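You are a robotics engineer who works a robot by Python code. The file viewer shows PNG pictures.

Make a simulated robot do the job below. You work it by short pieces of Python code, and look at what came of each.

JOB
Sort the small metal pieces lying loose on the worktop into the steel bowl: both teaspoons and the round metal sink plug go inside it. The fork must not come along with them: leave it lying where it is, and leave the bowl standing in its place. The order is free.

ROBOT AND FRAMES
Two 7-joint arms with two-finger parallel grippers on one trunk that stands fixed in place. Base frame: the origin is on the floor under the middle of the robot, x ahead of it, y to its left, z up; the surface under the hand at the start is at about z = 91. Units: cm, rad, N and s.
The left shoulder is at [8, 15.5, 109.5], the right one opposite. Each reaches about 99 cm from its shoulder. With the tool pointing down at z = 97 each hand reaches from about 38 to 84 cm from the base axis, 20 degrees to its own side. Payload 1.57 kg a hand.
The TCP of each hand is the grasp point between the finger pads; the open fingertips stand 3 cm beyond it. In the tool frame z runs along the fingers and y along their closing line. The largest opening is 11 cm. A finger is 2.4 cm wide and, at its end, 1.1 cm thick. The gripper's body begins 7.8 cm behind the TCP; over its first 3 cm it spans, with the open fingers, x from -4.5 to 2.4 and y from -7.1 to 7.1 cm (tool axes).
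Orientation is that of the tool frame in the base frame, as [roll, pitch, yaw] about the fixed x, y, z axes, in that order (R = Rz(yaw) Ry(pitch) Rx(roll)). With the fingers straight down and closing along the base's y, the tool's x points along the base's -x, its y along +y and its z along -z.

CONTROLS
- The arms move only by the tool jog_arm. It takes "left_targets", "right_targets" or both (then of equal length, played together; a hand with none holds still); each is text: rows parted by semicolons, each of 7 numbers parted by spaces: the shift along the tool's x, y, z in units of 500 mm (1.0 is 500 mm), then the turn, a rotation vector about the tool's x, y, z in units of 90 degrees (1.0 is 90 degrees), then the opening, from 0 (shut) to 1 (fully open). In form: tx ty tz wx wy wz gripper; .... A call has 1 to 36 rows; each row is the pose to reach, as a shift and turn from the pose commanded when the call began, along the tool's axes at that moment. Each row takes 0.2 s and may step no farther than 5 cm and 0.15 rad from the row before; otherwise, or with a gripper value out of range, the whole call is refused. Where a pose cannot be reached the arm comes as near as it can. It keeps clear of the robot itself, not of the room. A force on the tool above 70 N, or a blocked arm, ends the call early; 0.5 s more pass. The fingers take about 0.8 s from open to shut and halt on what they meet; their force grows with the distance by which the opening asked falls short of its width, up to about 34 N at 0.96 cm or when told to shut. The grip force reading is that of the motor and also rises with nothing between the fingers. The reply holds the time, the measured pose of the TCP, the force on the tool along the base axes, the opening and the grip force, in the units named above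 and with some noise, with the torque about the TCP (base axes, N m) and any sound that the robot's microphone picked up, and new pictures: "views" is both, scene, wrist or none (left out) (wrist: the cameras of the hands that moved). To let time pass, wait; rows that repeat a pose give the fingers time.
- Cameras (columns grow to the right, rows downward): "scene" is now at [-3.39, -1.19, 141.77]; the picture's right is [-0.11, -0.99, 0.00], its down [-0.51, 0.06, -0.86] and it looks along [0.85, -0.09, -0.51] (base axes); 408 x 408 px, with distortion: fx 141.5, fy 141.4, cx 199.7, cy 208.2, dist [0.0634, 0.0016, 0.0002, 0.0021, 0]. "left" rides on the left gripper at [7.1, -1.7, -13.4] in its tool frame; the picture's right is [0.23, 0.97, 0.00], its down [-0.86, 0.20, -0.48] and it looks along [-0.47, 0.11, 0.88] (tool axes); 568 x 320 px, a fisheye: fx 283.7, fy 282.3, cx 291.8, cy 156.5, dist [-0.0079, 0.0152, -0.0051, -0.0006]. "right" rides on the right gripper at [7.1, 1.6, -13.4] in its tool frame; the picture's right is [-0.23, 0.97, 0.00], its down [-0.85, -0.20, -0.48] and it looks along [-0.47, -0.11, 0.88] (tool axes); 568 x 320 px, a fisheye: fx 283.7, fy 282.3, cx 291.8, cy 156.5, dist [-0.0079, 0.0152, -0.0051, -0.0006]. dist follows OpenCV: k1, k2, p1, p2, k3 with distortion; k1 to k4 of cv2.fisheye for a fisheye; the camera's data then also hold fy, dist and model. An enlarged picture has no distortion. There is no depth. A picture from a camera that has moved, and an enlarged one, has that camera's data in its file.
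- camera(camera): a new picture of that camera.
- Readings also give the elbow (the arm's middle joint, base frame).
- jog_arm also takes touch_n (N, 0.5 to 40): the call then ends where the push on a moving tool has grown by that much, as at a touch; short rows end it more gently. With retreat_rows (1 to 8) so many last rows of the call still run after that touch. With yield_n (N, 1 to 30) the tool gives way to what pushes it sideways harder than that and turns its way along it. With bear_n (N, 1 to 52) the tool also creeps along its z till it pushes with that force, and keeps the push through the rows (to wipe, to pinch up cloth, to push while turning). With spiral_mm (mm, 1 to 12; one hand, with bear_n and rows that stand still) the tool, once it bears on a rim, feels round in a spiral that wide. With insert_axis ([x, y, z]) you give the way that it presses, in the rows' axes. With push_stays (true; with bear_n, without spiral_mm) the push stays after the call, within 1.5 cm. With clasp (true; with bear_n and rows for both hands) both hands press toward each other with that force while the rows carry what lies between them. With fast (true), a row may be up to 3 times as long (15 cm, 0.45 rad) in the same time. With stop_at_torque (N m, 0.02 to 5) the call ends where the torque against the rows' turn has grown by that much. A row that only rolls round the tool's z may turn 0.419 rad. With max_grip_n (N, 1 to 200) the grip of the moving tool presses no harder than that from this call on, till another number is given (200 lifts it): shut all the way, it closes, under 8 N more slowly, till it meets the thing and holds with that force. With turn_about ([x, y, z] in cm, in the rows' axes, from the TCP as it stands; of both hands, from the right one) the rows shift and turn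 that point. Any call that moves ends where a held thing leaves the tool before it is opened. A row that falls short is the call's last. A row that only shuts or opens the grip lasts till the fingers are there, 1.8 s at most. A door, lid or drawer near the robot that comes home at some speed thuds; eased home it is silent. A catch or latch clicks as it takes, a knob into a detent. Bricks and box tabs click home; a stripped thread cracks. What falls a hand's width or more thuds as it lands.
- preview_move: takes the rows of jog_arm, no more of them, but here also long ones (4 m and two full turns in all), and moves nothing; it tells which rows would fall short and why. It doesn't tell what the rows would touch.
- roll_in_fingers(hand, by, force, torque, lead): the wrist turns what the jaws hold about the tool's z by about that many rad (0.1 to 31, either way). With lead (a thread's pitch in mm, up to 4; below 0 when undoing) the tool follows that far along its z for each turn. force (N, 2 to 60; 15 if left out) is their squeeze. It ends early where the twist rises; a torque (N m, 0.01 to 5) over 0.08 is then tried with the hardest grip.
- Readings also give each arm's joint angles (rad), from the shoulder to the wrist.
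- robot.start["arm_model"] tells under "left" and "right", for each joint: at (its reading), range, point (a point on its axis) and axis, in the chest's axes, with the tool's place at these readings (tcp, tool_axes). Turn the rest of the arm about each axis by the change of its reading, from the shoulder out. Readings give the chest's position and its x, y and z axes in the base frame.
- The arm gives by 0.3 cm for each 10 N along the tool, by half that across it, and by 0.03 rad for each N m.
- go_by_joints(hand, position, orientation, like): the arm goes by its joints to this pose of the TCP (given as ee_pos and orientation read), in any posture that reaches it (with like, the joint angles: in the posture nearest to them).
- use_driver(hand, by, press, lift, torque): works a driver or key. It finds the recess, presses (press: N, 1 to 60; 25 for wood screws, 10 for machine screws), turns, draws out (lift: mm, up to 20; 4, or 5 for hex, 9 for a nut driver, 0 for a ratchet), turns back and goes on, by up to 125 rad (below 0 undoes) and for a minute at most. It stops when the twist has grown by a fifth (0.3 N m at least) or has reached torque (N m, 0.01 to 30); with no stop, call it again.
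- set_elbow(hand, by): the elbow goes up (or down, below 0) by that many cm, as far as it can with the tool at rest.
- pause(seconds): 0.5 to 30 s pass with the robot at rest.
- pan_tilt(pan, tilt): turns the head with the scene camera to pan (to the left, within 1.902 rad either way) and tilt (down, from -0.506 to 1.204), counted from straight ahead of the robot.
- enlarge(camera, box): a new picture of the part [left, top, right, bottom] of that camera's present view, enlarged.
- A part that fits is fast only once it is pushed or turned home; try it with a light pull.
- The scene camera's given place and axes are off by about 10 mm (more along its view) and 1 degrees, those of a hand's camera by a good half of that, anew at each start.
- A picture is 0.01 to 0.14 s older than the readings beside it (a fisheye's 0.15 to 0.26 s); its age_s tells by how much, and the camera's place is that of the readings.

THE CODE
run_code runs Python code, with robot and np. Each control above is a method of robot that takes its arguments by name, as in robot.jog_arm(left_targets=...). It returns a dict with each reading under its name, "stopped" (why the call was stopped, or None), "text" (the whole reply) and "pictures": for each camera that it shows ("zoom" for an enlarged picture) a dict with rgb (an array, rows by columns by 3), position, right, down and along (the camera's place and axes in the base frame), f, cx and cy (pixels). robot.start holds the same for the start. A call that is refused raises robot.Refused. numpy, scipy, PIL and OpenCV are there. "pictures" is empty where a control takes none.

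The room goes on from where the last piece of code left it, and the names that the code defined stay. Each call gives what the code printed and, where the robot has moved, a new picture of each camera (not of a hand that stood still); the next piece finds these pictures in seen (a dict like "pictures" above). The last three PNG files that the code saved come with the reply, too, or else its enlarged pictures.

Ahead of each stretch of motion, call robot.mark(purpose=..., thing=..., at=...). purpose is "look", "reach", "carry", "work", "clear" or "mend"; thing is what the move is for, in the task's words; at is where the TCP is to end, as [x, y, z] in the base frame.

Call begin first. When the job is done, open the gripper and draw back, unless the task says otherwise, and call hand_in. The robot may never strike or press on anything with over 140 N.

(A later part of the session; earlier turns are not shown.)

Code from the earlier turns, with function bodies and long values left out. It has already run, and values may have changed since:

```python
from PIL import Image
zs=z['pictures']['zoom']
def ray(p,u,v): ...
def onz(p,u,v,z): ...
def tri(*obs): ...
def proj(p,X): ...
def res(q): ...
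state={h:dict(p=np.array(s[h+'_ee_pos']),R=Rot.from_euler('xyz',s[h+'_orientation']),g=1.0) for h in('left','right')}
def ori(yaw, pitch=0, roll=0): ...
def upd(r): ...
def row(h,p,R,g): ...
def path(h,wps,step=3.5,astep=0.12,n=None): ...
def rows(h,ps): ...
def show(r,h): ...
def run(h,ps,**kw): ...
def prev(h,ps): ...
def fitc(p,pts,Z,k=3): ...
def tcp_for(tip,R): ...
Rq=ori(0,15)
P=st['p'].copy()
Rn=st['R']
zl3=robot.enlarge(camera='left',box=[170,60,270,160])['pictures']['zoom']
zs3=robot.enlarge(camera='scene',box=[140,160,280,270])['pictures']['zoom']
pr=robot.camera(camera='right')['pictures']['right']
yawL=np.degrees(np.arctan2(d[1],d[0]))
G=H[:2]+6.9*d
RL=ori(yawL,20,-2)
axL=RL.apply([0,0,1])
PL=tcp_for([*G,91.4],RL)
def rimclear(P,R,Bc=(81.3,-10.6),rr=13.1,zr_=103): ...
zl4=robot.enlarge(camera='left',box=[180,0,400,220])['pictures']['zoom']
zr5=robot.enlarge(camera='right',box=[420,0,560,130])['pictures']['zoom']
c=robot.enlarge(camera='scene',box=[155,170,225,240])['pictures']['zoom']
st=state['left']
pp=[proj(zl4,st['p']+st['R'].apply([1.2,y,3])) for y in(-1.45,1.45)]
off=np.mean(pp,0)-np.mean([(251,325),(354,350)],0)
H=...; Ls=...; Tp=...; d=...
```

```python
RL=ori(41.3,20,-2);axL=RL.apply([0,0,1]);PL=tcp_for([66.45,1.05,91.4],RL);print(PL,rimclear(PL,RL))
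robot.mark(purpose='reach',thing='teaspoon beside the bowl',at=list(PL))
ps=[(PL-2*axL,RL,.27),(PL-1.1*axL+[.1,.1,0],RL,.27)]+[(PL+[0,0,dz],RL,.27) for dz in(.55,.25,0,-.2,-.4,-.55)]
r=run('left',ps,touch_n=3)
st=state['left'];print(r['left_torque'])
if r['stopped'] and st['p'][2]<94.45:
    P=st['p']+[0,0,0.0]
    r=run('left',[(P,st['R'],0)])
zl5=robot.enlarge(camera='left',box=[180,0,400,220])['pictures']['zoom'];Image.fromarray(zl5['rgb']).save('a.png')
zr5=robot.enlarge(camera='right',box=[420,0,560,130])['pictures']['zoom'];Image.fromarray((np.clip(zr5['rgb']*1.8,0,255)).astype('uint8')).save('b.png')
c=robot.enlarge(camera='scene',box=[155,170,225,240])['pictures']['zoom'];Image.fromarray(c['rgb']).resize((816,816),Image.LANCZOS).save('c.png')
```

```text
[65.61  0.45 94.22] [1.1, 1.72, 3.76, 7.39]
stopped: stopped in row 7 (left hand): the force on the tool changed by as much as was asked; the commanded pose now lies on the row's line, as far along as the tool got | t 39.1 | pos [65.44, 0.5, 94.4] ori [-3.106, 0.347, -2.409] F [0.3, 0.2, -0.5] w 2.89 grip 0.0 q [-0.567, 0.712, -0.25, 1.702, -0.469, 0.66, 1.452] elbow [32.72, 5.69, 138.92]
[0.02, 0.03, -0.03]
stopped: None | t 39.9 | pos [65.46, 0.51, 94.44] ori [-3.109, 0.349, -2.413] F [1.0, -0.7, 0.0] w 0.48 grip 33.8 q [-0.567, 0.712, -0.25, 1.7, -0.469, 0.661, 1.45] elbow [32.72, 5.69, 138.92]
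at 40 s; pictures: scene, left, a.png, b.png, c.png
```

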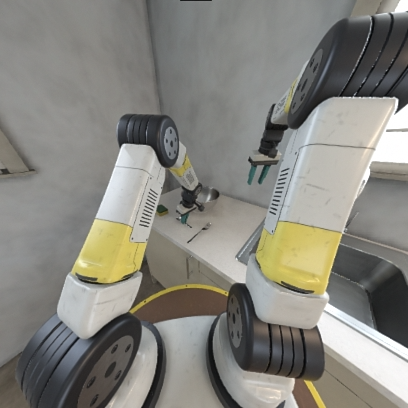

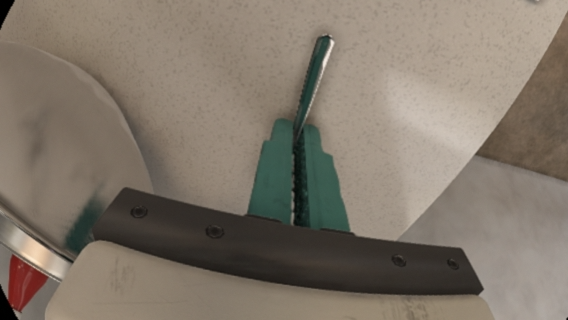

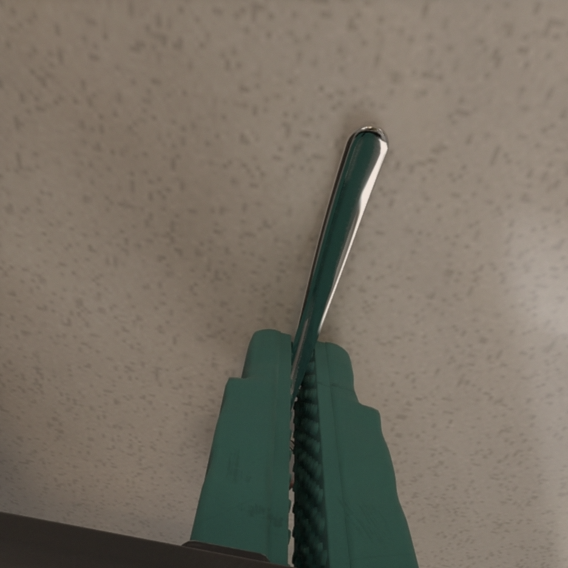

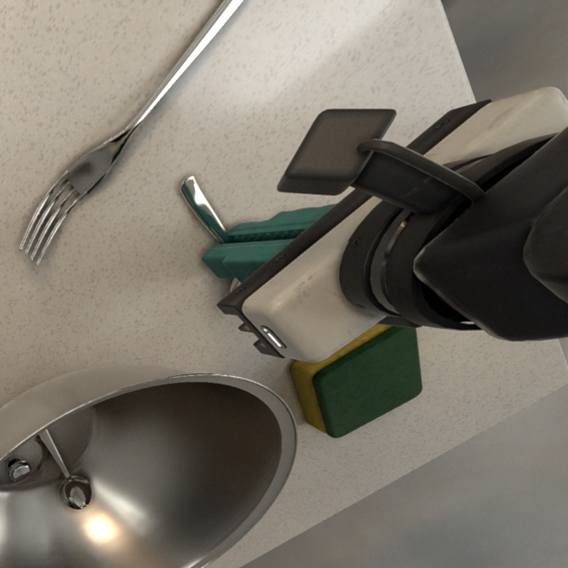

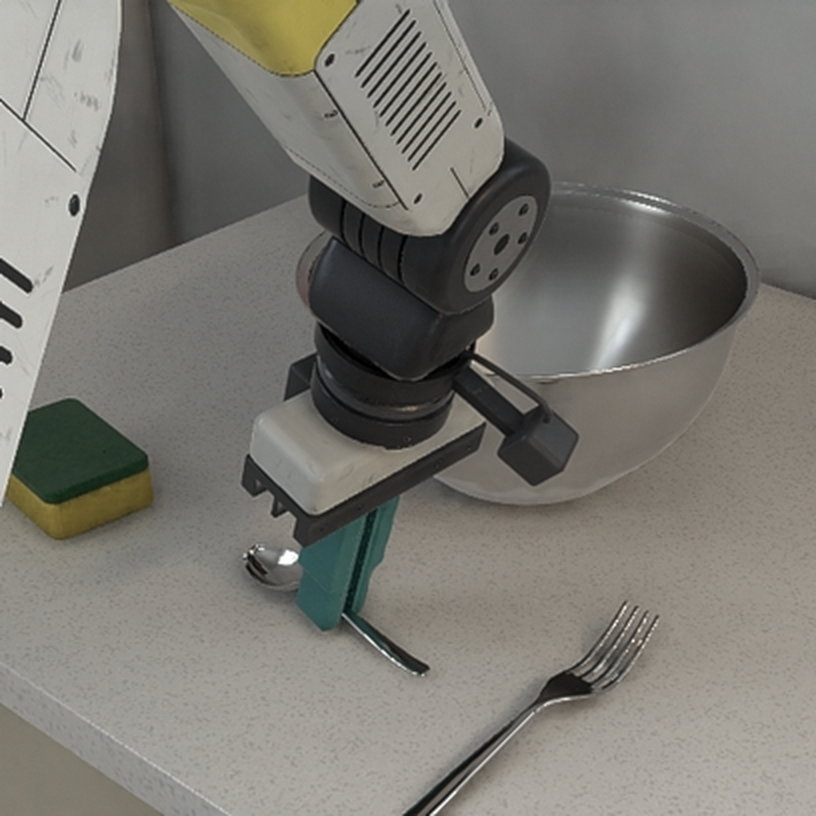

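```python
st=state['left'];P=st['p'].copy()
B=np.array([81.2,-10.5]);Rc=ori(26,15);hd=np.array([np.cos(np.radians(26)),np.sin(np.radians(26))]); lf=np.array([-hd[1],hd[0]])
Pc=tcp_for([*(B+3.2*lf-0.5*hd),93.1],Rc);print(Pc,rimclear(Pc,Rc),rimclear(Pc-[0,0,.6],Rc))
ps=path('left',[(P+[-.4,.2,6],RL,0),((67,0,108),ori(38,19,-1),0),(Pc+[-1,.6,14],Rc,0)],step=3)
pv=prev('left',ps+[(Pc-[0,0,.6],Rc,0)])
if 'every row' in pv['text']:
    robot.mark(purpose='carry',thing='teaspoon beside the bowl',at=list(Pc))
    r=run('left',ps)
    zl6=robot.enlarge(camera='left',box=[170,0,410,220])['pictures']['zoom'];Image.fromarray(zl6['rgb']).save('a.png')
    zr6=robot.enlarge(camera='right',box=[375,40,568,220])['pictures']['zoom'];Image.fromarray((np.clip(zr6['rgb']*1.8,0,255)).astype('uint8')).save('b.png')
```

```text
[78.65 -8.18 96.  ] [2.37, 2.37, 6.4, 2.49] [2.28, 1.97, 6.31, 1.91]
every row is in reach
stopped: None | t 43.3 | pos [77.71, -7.4, 109.9] ori [-3.138, 0.266, -2.682] F [-0.5, 0.7, 0.1] w 0.47 grip 33.8 q [-0.45, 0.99, -0.068, 0.649, -0.293, 1.395, 0.894] elbow [39.57, 3.82, 130.28]
at 43 s; pictures: scene, left, a.png, b.png
```

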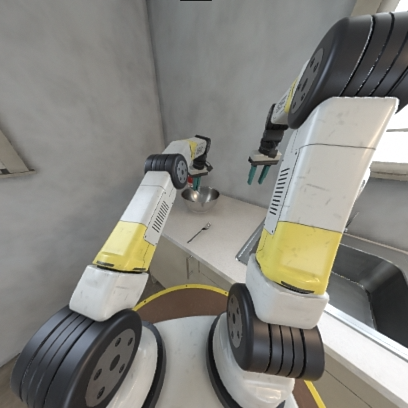

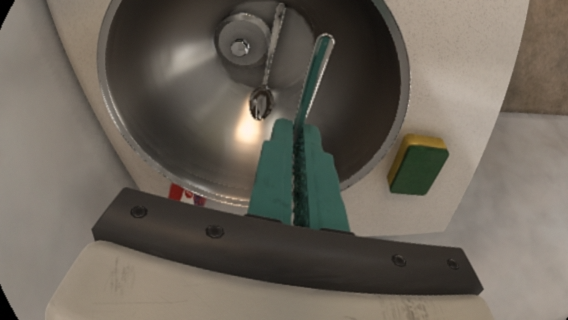

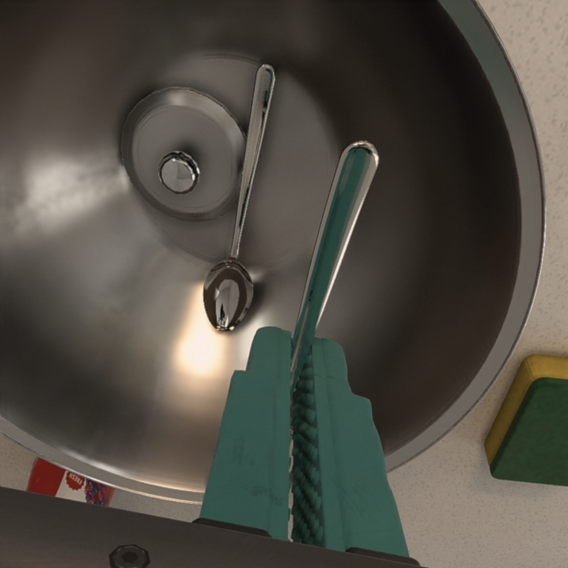

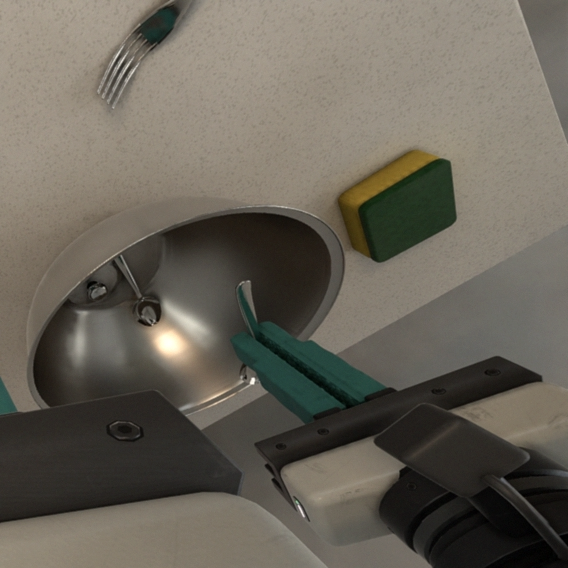

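```python
r=run('left',path('left',[(Pc+[0,0,1.5],Rc,0)],step=3))
if r['stopped'] is None:
    r=run('left',[(Pc+[0,0,dz],Rc,0) for dz in(1.0,.6,.3,0,-.3,-.5)],touch_n=2.5)
zl7=robot.enlarge(camera='left',box=[170,0,410,220])['pictures']['zoom'];Image.fromarray(zl7['rgb']).save('a.png')
zr7=robot.enlarge(camera='right',box=[375,40,568,220])['pictures']['zoom'];Image.fromarray((np.clip(zr7['rgb']*1.8,0,255)).astype('uint8')).save('b.png')
```

```text
stopped: None | t 45.4 | pos [78.45, -8.24, 97.5] ori [3.141, 0.264, -2.691] F [-0.6, 0.2, -0.8] w 0.47 grip 34.4 q [-0.442, 1.066, -0.086, 0.853, -0.3, 1.122, 0.955] elbow [40.87, 3.14, 127.53]
stopped: stopped in row 4 (left hand): the force on the tool changed by as much as was asked; the commanded pose now lies on the row's line, as far along as the tool got | t 46.7 | pos [78.93, -8.11, 96.68] ori [-3.139, 0.257, -2.687] F [0.7, -1.0, 1.6] w 0.48 grip 34.1 q [-0.435, 1.084, -0.082, 0.841, -0.293, 1.117, 0.951] elbow [41.06, 3.01, 126.62]
at 47 s; pictures: scene, left, a.png, b.png
```

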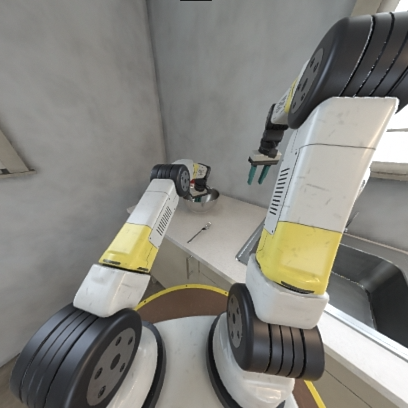

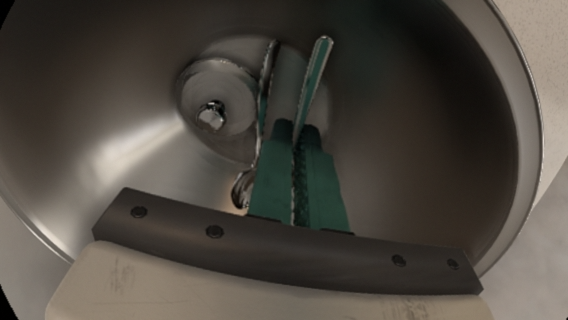

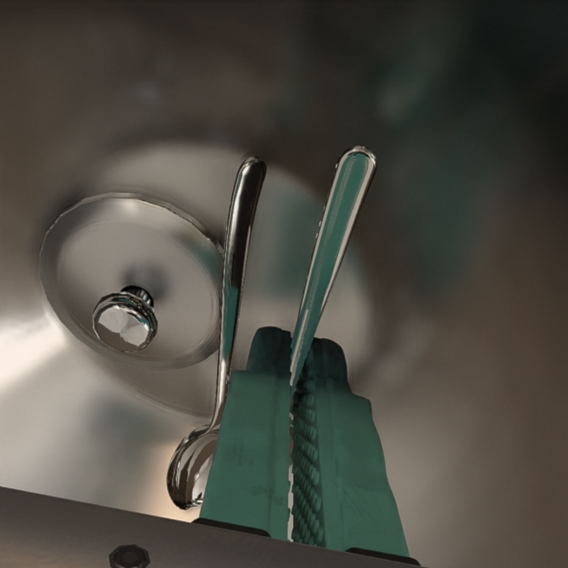

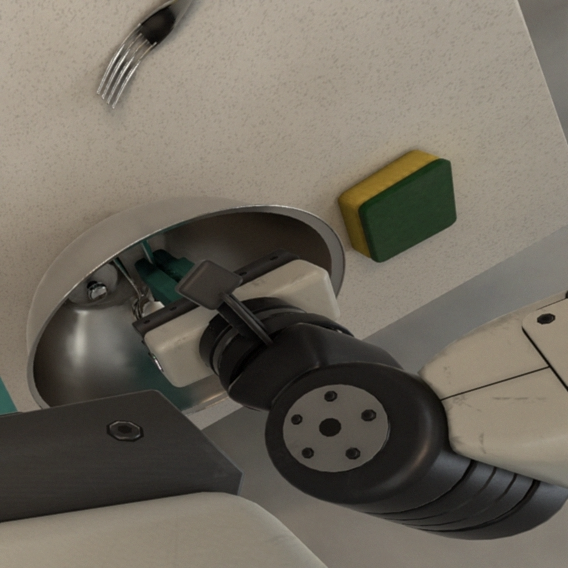

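```python
st=state['left'];P=st['p'].copy();Rn=st['R']
robot.mark(purpose='clear',thing='teaspoon beside the bowl',at=[62,6,121])
r=run('left',[(P,Rn,.28)])
r=run('left',path('left',[(P+[-.7,-.2,8],Rc,.28),((75,-6,113),ori(20,15),.45),((62,6,121),ori(5,15),1.0)],step=3.5))
print(r['text'][-300:])
pl=robot.camera(camera='left')['pictures']['left'];u,v=proj(pl,[81.2,-10.5,95]);print(u,v)
u=int(u);v=int(v)
a=robot.enlarge(camera='left',box=[max(0,u-85),max(0,v-75),u+85,v+95])['pictures']['zoom'];Image.fromarray(a['rgb']).save('a.png')
zs4=robot.enlarge(camera='scene',box=[140,160,280,270])['pictures']['zoom']
Image.fromarray(np.hstack([zs['rgb'],zs4['rgb']])).resize((1632,816),Image.LANCZOS).save('b.png')
zr8=robot.enlarge(camera='right',box=[380,55,520,195])['pictures']['zoom'];Image.fromarray((np.clip(zr8['rgb']*1.8,0,255)).astype('uint8')).save('c.png')
```

```text
stopped: None | t 47.5 | pos [78.77, -8.22, 96.62] ori [-3.14, 0.255, -2.687] F [0.5, 0.1, -0.2] w 3.09 grip 0.1 q [-0.435, 1.086, -0.082, 0.834, -0.293, 1.122, 0.951] elbow [41.27, 2.9, 126.8]
stopped: None | t 50.3 | pos [61.83, 5.93, 120.98] ori [3.141, 0.264, -3.055] F [0.1, 0.4, 0.2] w 10.99 grip 0.0 q [-0.33, 0.288, -0.017, 1.494, -0.269, 1.171, 0.461] elbow [22.17, 16.6, 146.58]
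0.225, -0.227, 1.478, -0.012, 1.141, -0.349]
right_elbow: [20.41, -23.62, 145.79]
left joints allow a turn about the tool's z of: [3.665, -2.618]
chest position: [8.32, -0.05, 109.39]
chest axes: [[1.0, -0.0001, -0.0029], [0.0001, 1.0, 0.0005], [0.0029, -0.0005, 1.0]]
head pan, tilt: [-0.112, 0.536]
172.78975304672417 103.42130373562841
at 50 s; pictures: scene, left, a.png, b.png, c.png
```

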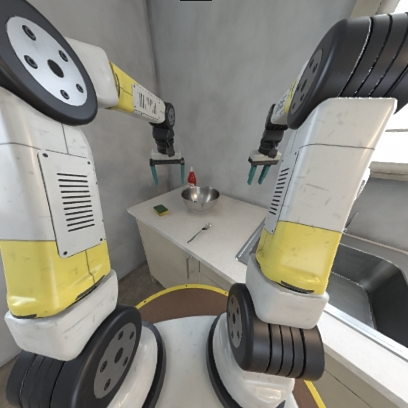

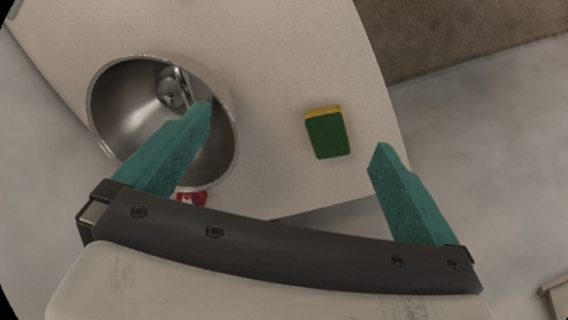

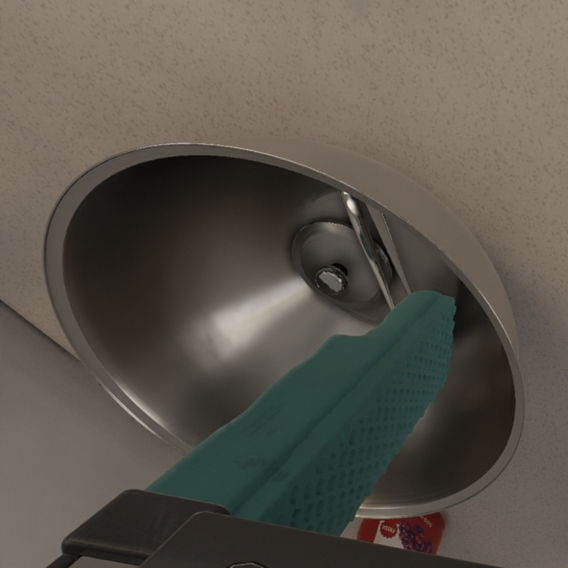

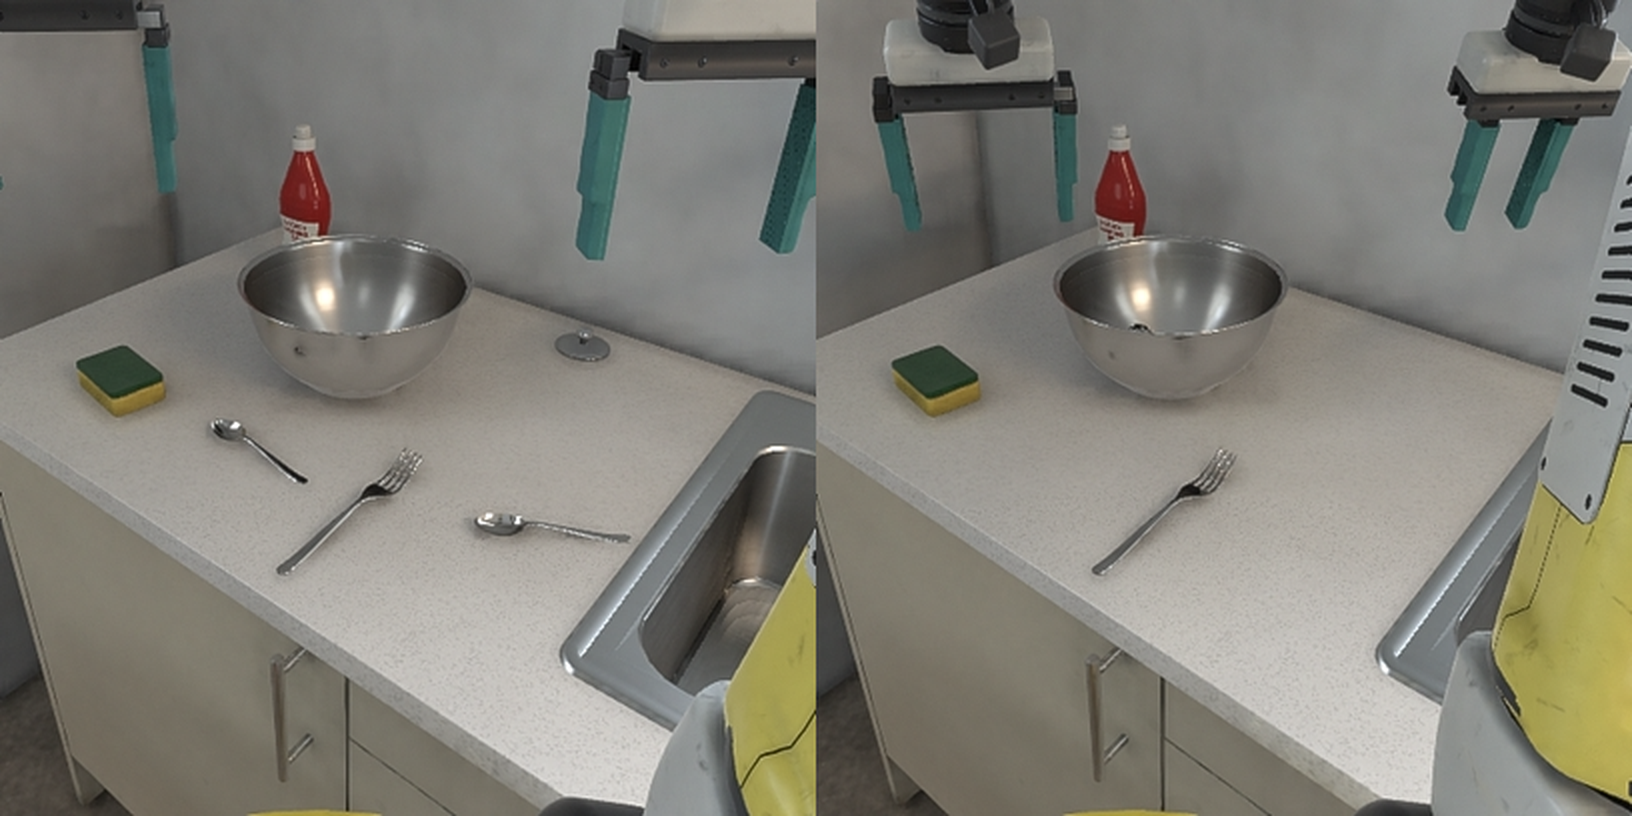

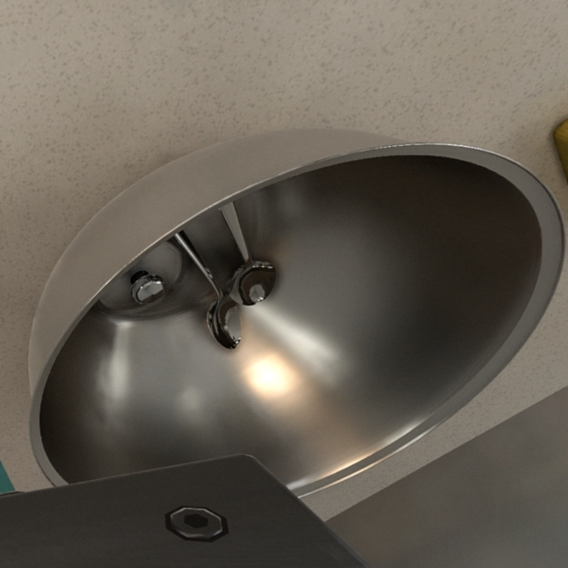

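Request:
hand_in()

```text
Handed in.
```

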